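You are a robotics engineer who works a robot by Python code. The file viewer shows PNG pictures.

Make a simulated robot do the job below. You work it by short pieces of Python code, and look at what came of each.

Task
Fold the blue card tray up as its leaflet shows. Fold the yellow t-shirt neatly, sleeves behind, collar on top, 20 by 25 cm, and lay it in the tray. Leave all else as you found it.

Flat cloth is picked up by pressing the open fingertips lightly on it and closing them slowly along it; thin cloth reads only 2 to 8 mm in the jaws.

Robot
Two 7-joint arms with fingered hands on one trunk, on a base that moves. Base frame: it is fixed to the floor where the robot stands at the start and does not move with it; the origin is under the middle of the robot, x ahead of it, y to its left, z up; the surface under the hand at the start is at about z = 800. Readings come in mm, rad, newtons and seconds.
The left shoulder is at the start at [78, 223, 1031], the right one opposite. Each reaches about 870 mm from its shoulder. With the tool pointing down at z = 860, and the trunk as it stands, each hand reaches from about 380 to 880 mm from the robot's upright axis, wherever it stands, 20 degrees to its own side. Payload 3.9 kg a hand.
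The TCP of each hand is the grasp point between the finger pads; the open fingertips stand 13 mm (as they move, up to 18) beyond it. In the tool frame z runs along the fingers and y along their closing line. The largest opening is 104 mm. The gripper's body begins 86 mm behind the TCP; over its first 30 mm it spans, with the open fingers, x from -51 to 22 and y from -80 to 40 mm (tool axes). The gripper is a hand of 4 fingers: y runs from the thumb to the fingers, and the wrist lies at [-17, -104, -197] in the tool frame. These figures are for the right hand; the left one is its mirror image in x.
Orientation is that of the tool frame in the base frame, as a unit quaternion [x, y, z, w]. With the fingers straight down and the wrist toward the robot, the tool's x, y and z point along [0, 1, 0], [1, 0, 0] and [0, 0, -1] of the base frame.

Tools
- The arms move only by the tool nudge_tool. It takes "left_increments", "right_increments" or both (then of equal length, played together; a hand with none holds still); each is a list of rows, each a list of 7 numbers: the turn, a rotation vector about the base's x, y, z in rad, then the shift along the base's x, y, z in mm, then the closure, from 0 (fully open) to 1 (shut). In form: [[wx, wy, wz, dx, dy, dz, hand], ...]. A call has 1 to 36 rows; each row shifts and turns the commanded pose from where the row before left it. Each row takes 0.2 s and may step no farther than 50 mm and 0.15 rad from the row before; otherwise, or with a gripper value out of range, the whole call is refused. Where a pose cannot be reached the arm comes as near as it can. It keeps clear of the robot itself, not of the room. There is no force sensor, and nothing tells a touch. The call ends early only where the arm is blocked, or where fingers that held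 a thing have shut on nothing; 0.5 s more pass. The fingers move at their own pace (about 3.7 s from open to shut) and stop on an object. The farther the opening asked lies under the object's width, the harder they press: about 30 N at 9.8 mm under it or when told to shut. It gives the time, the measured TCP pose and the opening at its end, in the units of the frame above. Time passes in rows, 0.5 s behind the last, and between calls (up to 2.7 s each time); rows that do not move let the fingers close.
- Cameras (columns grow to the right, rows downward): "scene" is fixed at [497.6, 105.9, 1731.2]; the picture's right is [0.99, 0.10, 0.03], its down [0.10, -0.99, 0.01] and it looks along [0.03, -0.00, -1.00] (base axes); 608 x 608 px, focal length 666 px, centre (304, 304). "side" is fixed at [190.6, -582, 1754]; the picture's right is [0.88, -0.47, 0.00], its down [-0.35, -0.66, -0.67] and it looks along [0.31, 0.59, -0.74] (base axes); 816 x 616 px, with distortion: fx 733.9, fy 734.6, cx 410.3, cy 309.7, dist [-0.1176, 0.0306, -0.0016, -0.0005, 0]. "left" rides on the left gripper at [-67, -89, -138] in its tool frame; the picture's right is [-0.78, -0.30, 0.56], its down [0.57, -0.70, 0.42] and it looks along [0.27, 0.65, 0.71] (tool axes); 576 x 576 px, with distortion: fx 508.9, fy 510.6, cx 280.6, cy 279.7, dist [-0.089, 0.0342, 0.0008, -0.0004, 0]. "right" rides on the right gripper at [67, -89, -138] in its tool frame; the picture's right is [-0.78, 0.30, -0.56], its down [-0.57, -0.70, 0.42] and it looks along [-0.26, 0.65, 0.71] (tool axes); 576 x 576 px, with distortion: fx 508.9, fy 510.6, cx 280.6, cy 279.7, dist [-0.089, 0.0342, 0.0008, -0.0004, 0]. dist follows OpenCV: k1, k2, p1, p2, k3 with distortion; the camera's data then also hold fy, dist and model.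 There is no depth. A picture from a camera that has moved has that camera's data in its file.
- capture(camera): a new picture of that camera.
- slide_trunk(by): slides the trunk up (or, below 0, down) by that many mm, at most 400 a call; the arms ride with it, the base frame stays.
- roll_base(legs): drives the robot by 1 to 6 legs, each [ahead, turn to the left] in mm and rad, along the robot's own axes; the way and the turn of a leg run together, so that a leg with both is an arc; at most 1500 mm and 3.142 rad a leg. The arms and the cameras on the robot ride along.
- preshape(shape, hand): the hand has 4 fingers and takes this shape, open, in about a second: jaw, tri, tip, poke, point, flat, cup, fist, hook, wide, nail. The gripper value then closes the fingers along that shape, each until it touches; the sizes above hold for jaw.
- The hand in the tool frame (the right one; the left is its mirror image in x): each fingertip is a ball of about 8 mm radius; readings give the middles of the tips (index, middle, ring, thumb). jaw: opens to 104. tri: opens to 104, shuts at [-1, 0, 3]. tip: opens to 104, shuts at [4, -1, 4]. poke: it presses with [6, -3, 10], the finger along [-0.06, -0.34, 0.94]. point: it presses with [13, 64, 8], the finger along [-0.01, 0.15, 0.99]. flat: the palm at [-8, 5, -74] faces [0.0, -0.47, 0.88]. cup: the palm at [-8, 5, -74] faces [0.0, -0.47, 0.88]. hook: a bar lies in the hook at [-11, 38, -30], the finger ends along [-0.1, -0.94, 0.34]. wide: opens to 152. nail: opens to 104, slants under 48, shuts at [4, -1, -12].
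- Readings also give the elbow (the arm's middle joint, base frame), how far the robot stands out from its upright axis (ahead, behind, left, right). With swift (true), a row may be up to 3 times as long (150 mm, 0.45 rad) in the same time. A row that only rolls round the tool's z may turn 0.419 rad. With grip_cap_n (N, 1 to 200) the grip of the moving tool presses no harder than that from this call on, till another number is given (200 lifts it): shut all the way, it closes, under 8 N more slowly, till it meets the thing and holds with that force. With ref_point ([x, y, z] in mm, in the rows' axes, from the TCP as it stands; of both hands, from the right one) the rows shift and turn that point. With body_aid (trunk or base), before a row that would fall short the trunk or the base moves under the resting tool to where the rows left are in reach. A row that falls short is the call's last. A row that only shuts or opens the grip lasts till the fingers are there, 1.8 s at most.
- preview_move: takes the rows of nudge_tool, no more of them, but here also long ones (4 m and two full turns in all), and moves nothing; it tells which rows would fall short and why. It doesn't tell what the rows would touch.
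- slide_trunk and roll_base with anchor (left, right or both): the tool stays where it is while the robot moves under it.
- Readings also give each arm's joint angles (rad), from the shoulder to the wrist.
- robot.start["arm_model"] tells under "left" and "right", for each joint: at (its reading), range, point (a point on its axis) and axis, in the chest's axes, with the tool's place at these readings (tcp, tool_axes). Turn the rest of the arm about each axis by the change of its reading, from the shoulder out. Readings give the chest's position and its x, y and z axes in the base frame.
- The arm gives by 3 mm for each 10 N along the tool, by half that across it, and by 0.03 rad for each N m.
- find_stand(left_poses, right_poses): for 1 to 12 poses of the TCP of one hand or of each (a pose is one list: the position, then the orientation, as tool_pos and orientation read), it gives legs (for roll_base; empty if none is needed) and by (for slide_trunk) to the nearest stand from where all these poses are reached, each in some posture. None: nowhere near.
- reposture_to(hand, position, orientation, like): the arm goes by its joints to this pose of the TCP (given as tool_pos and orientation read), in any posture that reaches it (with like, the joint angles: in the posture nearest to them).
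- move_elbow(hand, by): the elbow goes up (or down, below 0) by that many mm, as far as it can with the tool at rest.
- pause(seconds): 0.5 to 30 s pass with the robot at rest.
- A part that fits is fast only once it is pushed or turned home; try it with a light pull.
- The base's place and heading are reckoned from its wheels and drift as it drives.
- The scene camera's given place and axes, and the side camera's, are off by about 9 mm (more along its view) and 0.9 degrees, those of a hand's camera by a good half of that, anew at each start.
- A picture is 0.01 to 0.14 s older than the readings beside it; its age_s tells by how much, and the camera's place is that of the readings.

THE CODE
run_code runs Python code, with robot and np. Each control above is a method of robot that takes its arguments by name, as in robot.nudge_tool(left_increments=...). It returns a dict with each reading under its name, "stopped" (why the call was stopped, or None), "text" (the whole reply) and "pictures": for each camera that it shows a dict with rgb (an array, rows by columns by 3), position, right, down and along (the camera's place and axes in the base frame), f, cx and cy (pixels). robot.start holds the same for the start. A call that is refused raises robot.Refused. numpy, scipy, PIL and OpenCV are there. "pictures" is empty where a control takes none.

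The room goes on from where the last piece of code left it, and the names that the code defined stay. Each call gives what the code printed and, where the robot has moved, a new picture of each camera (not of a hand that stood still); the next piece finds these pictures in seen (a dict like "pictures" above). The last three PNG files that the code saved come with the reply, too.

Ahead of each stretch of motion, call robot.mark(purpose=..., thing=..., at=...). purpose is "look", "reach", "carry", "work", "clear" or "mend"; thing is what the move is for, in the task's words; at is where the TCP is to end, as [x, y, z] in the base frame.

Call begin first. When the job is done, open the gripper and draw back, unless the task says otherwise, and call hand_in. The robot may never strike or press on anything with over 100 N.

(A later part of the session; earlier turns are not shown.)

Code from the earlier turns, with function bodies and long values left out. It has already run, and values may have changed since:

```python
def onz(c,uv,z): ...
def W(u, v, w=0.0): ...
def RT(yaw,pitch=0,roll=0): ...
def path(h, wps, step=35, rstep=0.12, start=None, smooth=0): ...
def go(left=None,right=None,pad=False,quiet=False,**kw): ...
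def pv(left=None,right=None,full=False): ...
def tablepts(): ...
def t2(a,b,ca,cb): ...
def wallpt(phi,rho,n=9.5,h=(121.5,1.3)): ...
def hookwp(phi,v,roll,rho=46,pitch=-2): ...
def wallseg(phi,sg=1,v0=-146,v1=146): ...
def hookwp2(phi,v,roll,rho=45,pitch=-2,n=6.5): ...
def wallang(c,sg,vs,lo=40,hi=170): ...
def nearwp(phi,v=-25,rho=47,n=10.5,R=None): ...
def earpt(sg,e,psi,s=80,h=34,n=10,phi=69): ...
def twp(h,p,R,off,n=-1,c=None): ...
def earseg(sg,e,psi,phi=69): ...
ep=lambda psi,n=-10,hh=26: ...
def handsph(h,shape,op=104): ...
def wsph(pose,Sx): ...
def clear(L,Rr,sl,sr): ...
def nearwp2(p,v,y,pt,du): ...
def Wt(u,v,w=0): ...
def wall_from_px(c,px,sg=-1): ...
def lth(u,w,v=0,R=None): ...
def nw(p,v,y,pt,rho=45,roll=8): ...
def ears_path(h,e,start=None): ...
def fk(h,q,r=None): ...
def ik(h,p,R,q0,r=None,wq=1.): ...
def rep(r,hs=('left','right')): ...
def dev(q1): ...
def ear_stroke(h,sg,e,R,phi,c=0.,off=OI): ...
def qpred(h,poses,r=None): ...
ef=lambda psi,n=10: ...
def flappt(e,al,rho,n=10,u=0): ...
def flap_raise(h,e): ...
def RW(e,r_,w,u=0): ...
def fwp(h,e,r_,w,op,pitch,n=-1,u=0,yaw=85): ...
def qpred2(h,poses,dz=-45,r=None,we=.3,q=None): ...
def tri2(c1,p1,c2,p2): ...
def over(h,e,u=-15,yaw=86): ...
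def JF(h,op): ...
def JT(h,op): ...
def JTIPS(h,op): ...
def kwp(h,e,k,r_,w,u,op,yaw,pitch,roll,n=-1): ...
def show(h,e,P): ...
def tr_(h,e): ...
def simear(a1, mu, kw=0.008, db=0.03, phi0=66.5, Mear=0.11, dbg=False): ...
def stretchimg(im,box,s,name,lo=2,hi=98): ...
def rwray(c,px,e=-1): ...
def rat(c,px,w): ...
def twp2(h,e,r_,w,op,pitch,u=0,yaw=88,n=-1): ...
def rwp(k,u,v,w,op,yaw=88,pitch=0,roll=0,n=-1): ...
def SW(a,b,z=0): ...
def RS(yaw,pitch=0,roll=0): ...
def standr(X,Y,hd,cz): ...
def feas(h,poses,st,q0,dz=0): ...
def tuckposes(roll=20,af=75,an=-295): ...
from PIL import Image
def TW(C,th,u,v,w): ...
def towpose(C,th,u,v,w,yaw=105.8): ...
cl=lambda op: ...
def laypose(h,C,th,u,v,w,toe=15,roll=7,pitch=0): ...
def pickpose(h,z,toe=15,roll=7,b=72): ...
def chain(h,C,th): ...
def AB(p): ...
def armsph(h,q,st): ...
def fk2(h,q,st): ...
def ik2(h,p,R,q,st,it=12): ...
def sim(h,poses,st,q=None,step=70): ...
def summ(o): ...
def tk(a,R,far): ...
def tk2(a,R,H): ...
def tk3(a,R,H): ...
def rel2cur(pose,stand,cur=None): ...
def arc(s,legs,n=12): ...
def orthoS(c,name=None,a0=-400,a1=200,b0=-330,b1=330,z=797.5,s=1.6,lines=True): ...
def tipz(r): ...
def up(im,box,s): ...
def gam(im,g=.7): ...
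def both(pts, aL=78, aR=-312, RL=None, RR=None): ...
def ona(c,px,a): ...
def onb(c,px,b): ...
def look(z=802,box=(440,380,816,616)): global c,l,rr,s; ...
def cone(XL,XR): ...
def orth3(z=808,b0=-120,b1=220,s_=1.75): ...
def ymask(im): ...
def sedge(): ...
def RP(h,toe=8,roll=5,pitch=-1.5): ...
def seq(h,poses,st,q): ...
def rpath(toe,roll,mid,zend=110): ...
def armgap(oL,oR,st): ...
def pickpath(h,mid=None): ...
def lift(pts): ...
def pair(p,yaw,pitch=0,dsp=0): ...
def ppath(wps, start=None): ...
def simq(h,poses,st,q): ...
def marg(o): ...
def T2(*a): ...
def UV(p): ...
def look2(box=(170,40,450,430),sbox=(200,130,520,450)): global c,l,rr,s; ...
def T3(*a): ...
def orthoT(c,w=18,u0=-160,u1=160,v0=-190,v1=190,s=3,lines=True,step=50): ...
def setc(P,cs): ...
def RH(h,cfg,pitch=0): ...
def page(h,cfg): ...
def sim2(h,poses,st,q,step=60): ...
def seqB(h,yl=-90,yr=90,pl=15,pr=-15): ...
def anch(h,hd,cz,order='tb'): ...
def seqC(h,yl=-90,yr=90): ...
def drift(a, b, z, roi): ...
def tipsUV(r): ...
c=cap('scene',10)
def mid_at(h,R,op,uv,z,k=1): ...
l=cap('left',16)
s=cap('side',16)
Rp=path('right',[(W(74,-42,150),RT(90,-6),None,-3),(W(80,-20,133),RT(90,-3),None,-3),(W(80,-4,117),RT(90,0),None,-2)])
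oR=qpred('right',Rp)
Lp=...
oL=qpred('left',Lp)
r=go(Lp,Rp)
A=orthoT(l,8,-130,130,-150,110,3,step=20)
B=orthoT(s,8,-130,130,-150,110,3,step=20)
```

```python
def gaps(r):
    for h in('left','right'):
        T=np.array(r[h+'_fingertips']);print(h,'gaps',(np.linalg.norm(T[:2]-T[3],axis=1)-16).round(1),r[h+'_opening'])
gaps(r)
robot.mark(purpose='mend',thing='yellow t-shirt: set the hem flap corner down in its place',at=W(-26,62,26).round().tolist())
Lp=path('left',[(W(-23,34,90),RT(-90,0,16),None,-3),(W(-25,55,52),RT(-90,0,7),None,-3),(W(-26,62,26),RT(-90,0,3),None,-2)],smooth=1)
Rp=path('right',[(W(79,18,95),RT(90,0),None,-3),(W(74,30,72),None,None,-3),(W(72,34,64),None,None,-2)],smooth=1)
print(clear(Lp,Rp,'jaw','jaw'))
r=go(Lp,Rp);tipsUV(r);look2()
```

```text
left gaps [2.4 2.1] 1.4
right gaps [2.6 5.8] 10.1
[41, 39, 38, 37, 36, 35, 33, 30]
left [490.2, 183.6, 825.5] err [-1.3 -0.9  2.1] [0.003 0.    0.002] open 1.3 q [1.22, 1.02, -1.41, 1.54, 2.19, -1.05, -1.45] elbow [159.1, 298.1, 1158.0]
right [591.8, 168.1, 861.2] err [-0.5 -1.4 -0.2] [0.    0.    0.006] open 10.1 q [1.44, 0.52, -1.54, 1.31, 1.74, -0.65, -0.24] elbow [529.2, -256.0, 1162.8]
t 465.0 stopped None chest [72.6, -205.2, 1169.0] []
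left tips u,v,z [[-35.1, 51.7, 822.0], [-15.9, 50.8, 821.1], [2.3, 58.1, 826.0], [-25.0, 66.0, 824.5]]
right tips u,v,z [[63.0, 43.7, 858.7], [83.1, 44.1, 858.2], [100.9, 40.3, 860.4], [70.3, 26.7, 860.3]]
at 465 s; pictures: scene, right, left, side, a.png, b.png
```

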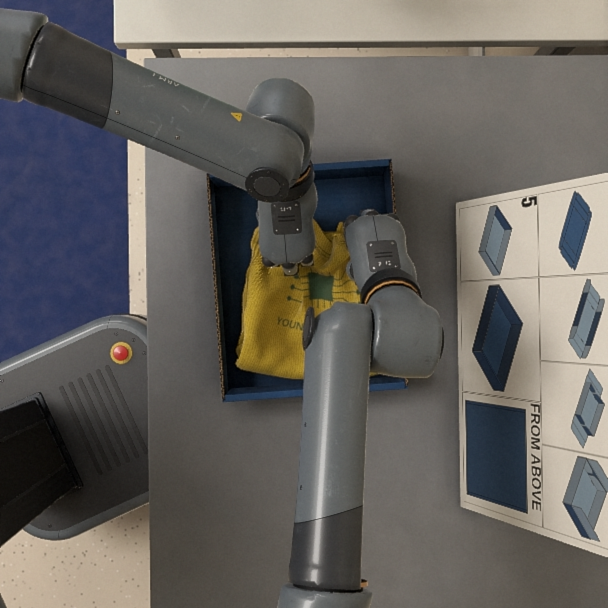

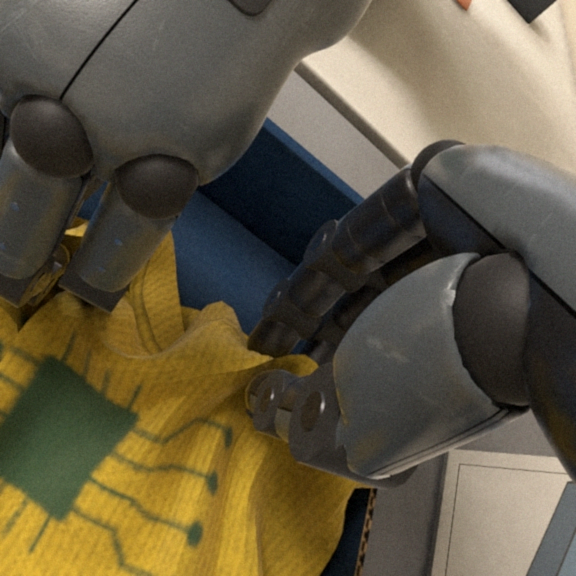

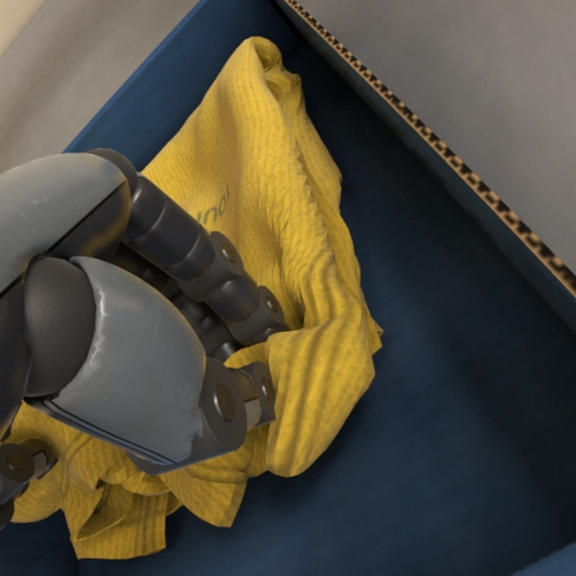

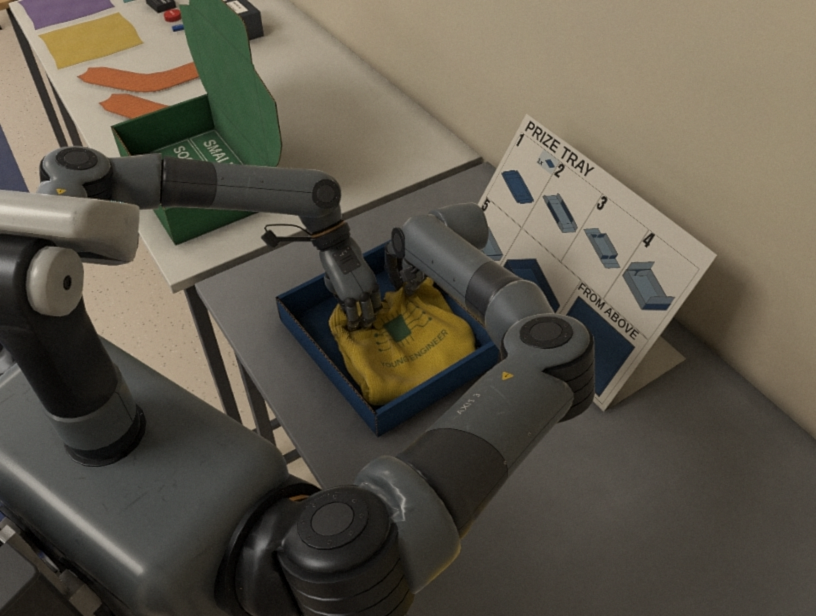

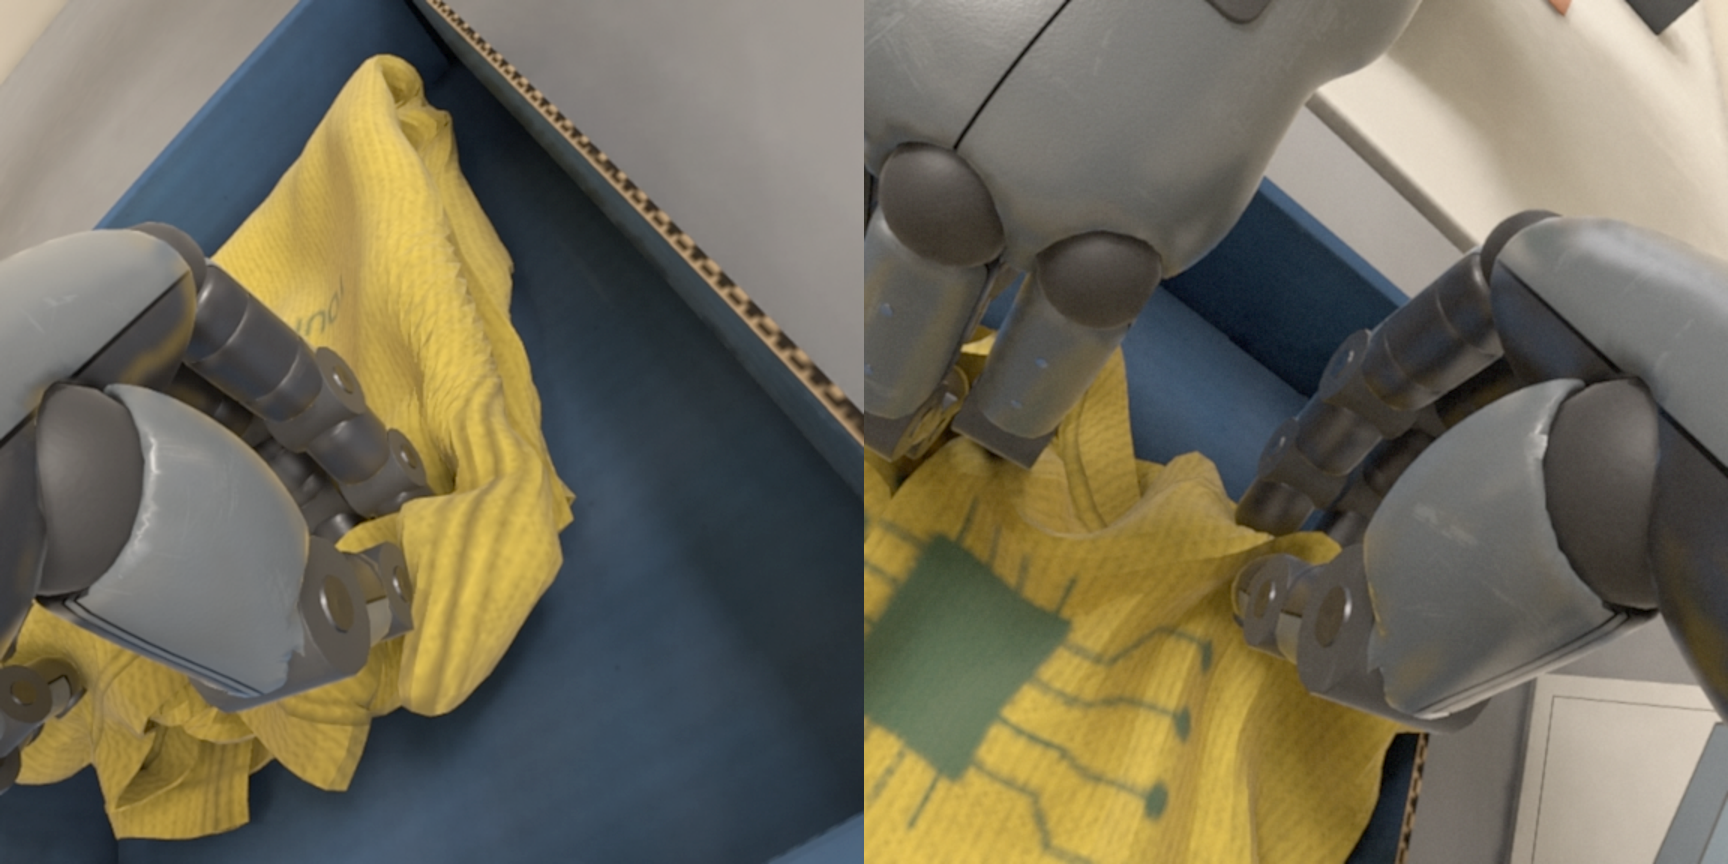

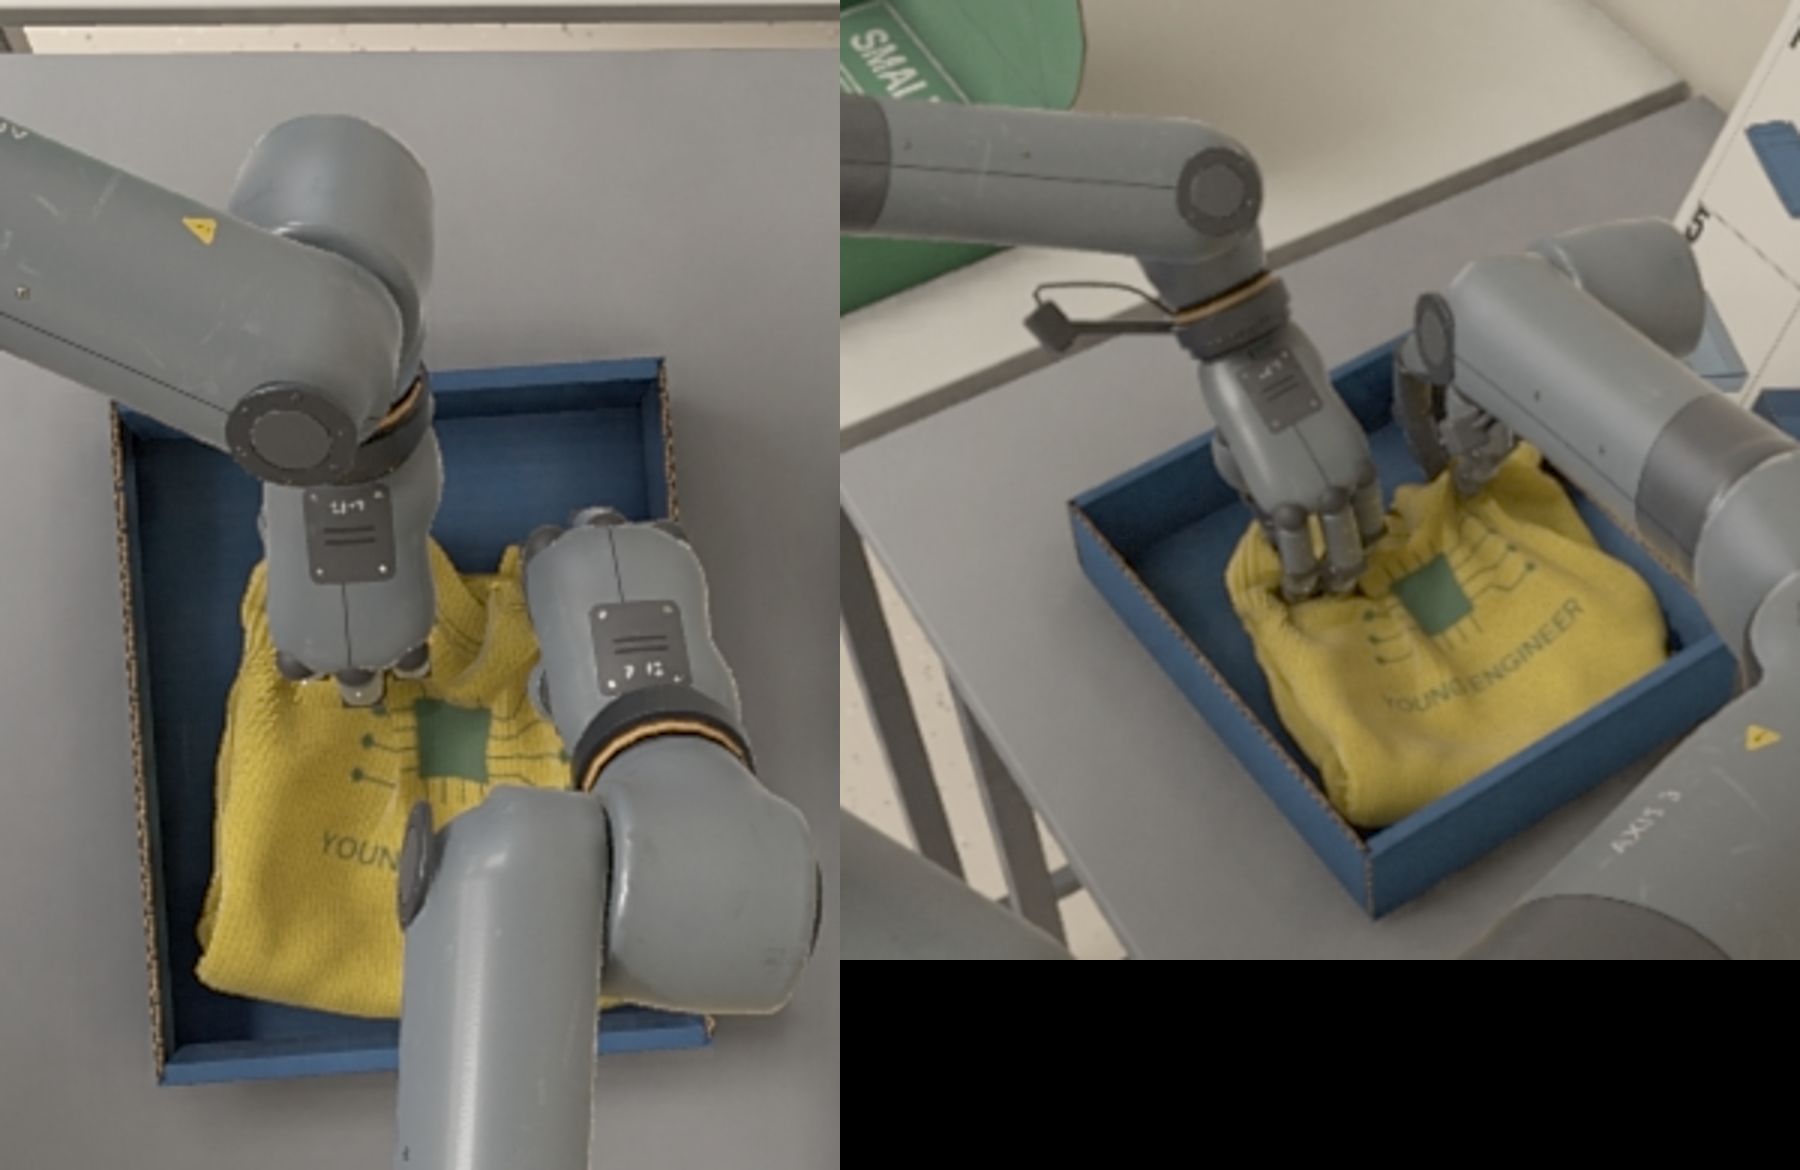

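```python
robot.mark(purpose='mend',thing='yellow t-shirt: spread the left hem flap flat',at=W(-22,42,26).round().tolist())
Lp=path('left',[(W(-36,46,72),RT(-90,0,3),None,-2),(W(-52,28,112),RT(-90,0,0),None,-2),(W(-88,28,110),RT(-90,0,-6),None,-2),(W(-100,38,88),RT(-90,0,-8),None,-2)],smooth=1)
Rp=path('right',[(W(70,28,80),RT(90,0),None,-2),(W(64,16,98),None,None,-2),(W(50,16,98),None,None,-2),(W(42,24,84),None,None,-2)],smooth=1)
print(clear(Lp,Rp,'jaw','jaw'))
r=go(Lp,Rp);look2()
A=orthoT(l,8,-130,130,-150,110,3,step=20);B=orthoT(s,8,-130,130,-150,110,3,step=20)
Image.fromarray(gam(np.hstack([A,B]))).save('c.png')
```

```text
[33, 34, 36, 41, 46, 50, 52, 53]
left [419.5, 151.0, 885.5] err [-1.7 -0.1  0.1] [-0.001  0.003  0.   ] open 1.3 q [1.3, 1.19, -1.41, 1.81, 2.26, -1.17, -1.22] elbow [122.9, 311.1, 1198.2]
right [563.6, 154.6, 880.0] err [-0.3 -1.1 -1.4] [-0.002  0.002  0.006] open 10.1 q [1.48, 0.62, -1.58, 1.52, 1.64, -0.61, -0.06] elbow [536.1, -277.9, 1184.2]
t 467.0 stopped None chest [73.2, -204.4, 1171.2] []
at 468 s; pictures: scene, right, left, side, a.png, b.png, c.png
```

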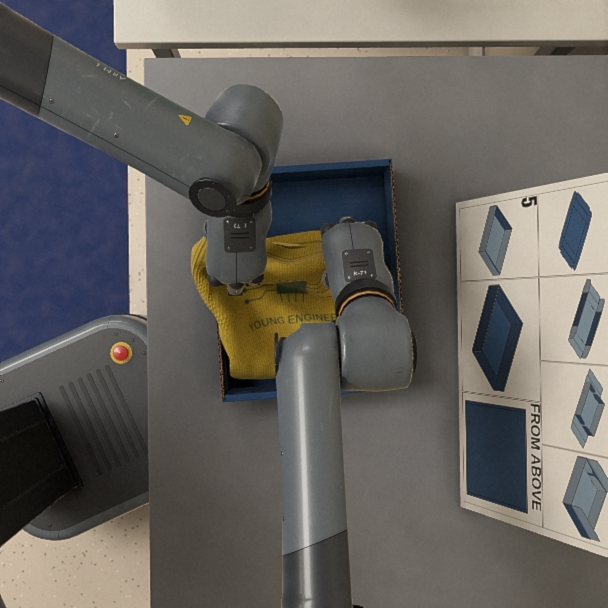

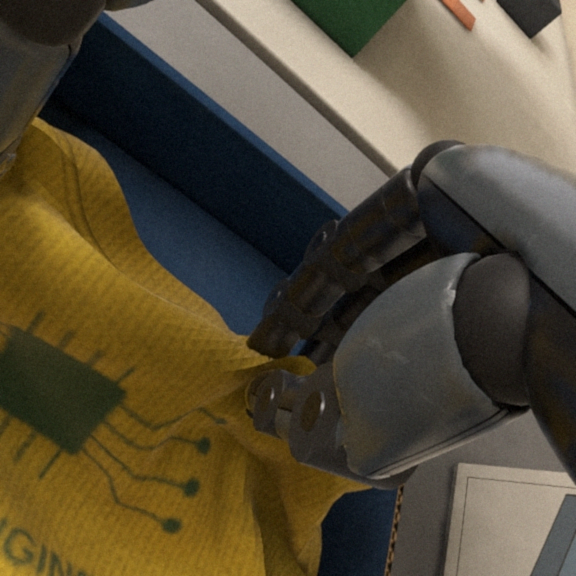

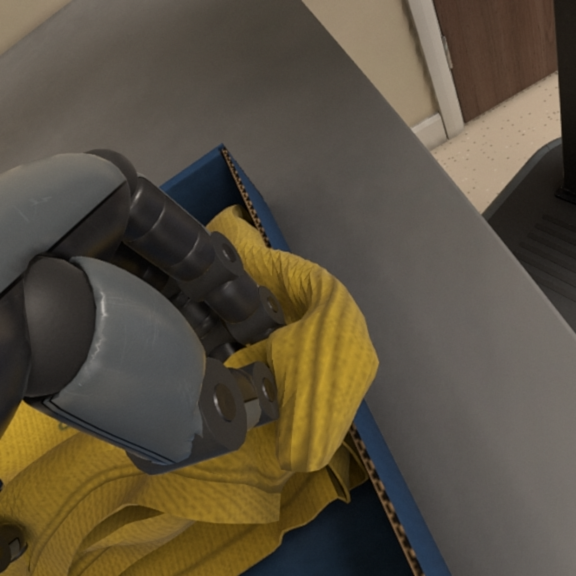

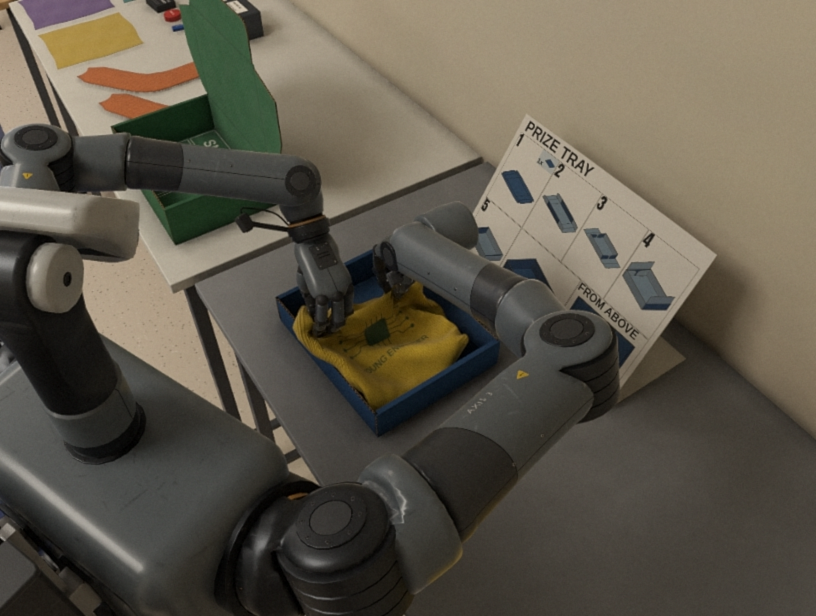

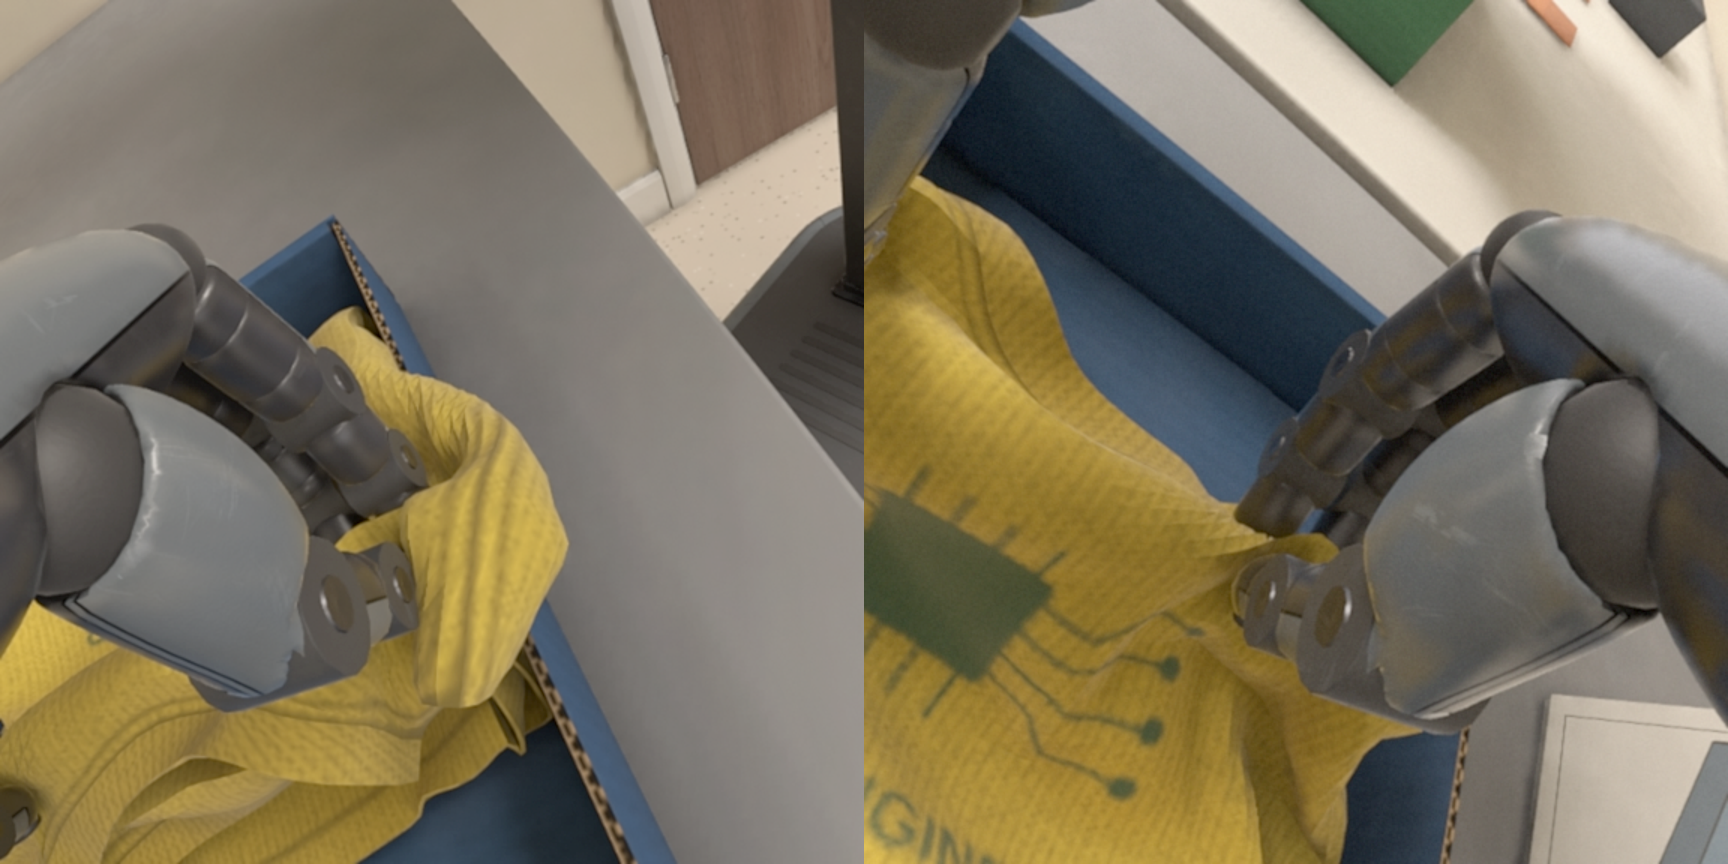

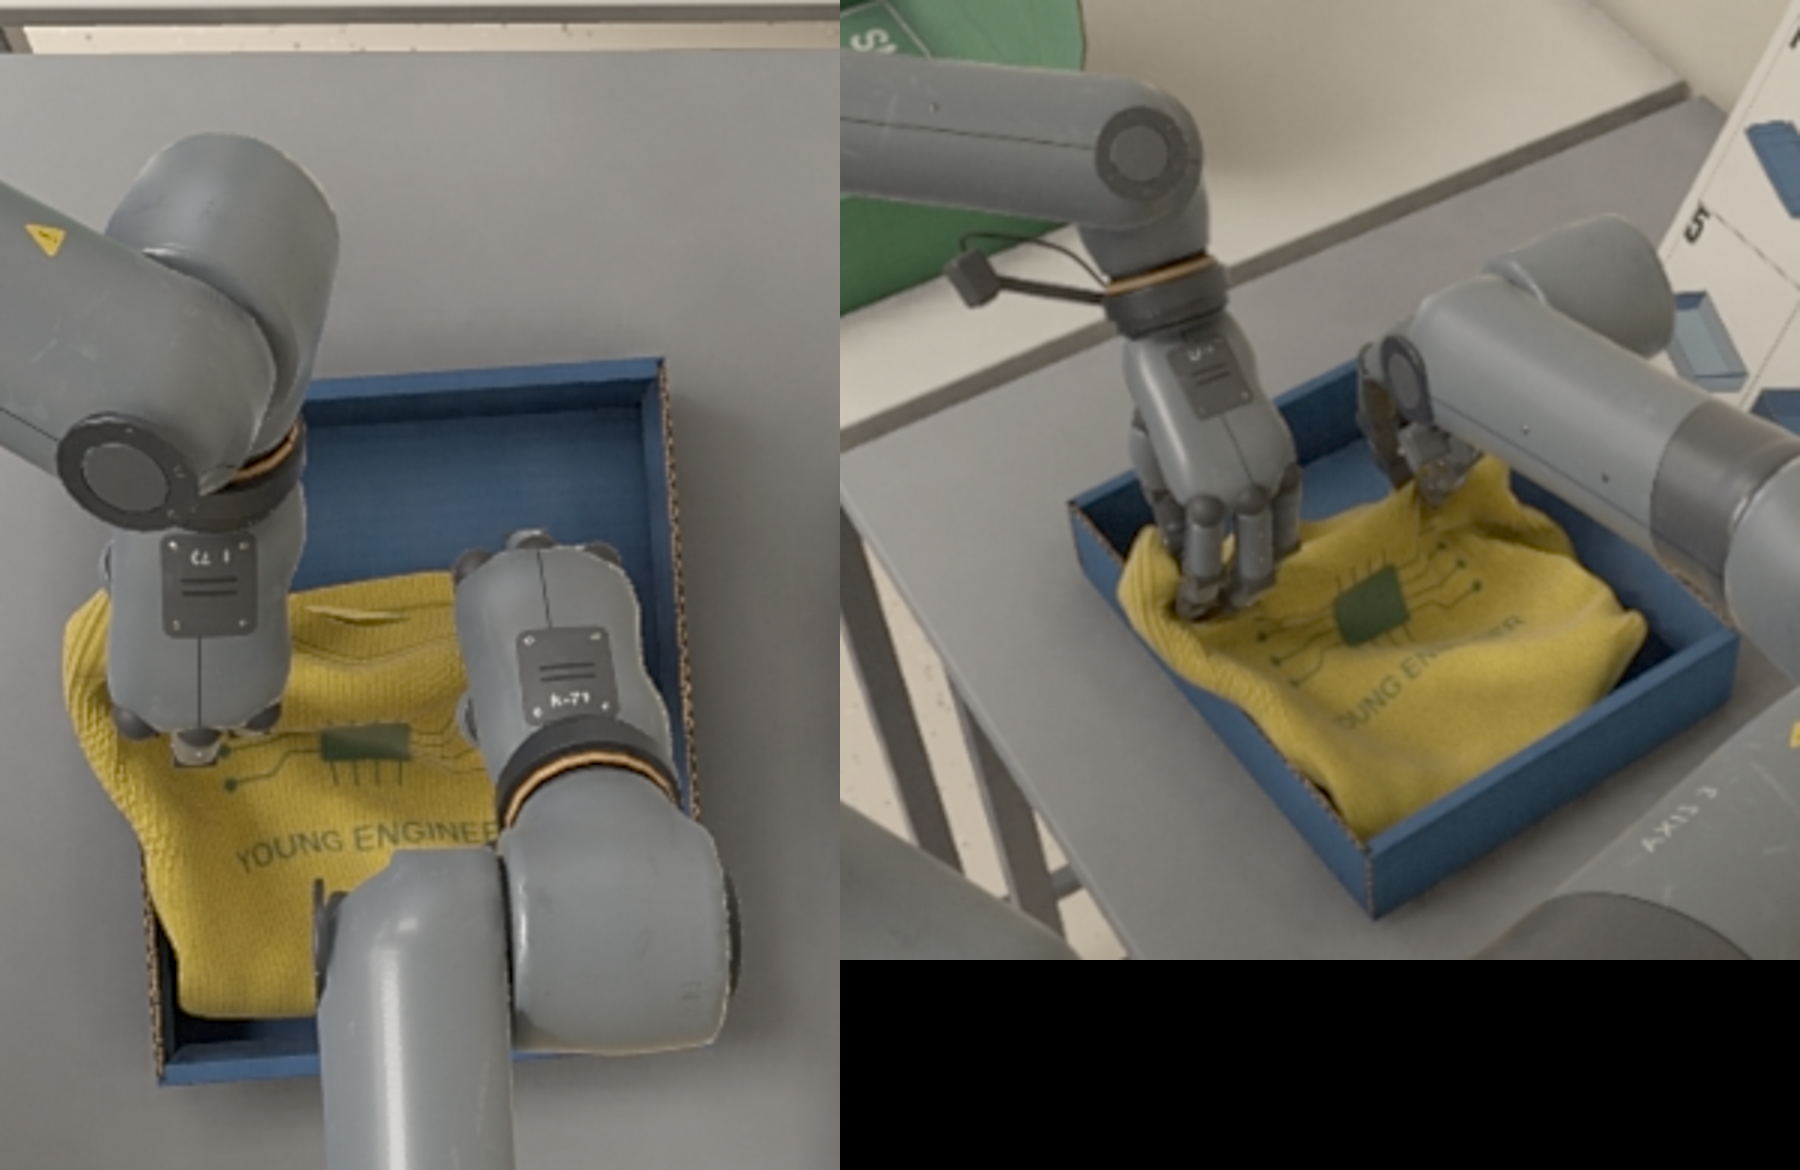

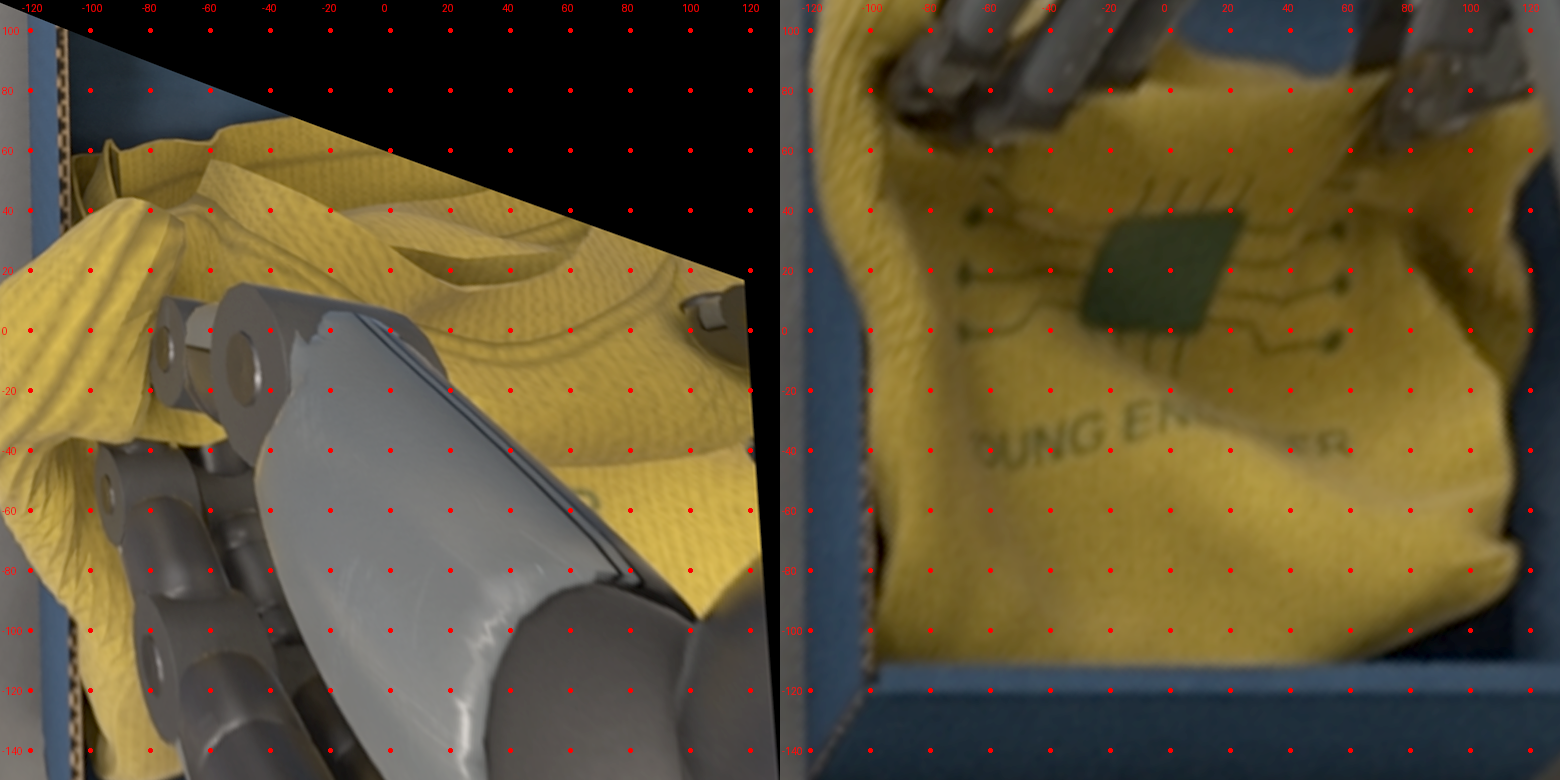

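```python
Lp=path('left',[(W(-80,41,82),RT(-90,0,-4),None,-1),(W(-56,43,65),RT(-90,0,0),None,-2),(W(-35,44,44),RT(-90,0,2),None,-2),(W(-24,42,27),RT(-90,0,2),None,-2)],smooth=1)
Rp=path('right',[(W(52,26,78),RT(90,0),None,-1),(W(62,31,60),None,None,-2),(W(68,35,40),None,None,-2),(W(67,34,24),None,None,-2)],smooth=1)
print(clear(Lp,Rp,'jaw','jaw'))
r=go(Lp,Rp);tipsUV(r);look2()
A=orthoT(l,8,-130,130,-150,110,3,step=20);B=orthoT(c,18,-130,130,-150,110,3,step=20)
Image.fromarray(gam(np.hstack([A,B]))).save('c.png')
```

```text
[49, 45, 41, 35, 29, 23, 17]
left [494.2, 163.5, 825.9] err [-1.9 -1.5  1.5] [-0.    -0.003 -0.   ] open 1.3 q [1.23, 0.98, -1.42, 1.55, 2.18, -1.04, -1.41] elbow [167.1, 294.1, 1157.9]
right [587.2, 167.8, 823.5] err [-0.1 -1.1  2.1] [ 0.002 -0.002  0.006] open 9.4 q [1.38, 0.48, -1.56, 1.26, 1.7, -0.6, -0.25] elbow [524.1, -249.8, 1142.0]
t 469.7 stopped None chest [71.7, -205.3, 1170.4] []
left tips u,v,z [[-33.8, 31.3, 822.5], [-14.7, 30.3, 821.3], [3.7, 37.6, 826.0], [-23.6, 45.6, 824.9]]
right tips u,v,z [[58.4, 44.0, 821.0], [78.5, 44.4, 820.5], [96.3, 40.6, 822.8], [65.7, 27.0, 822.6]]
at 470 s; pictures: scene, right, left, side, a.png, b.png, c.png
```

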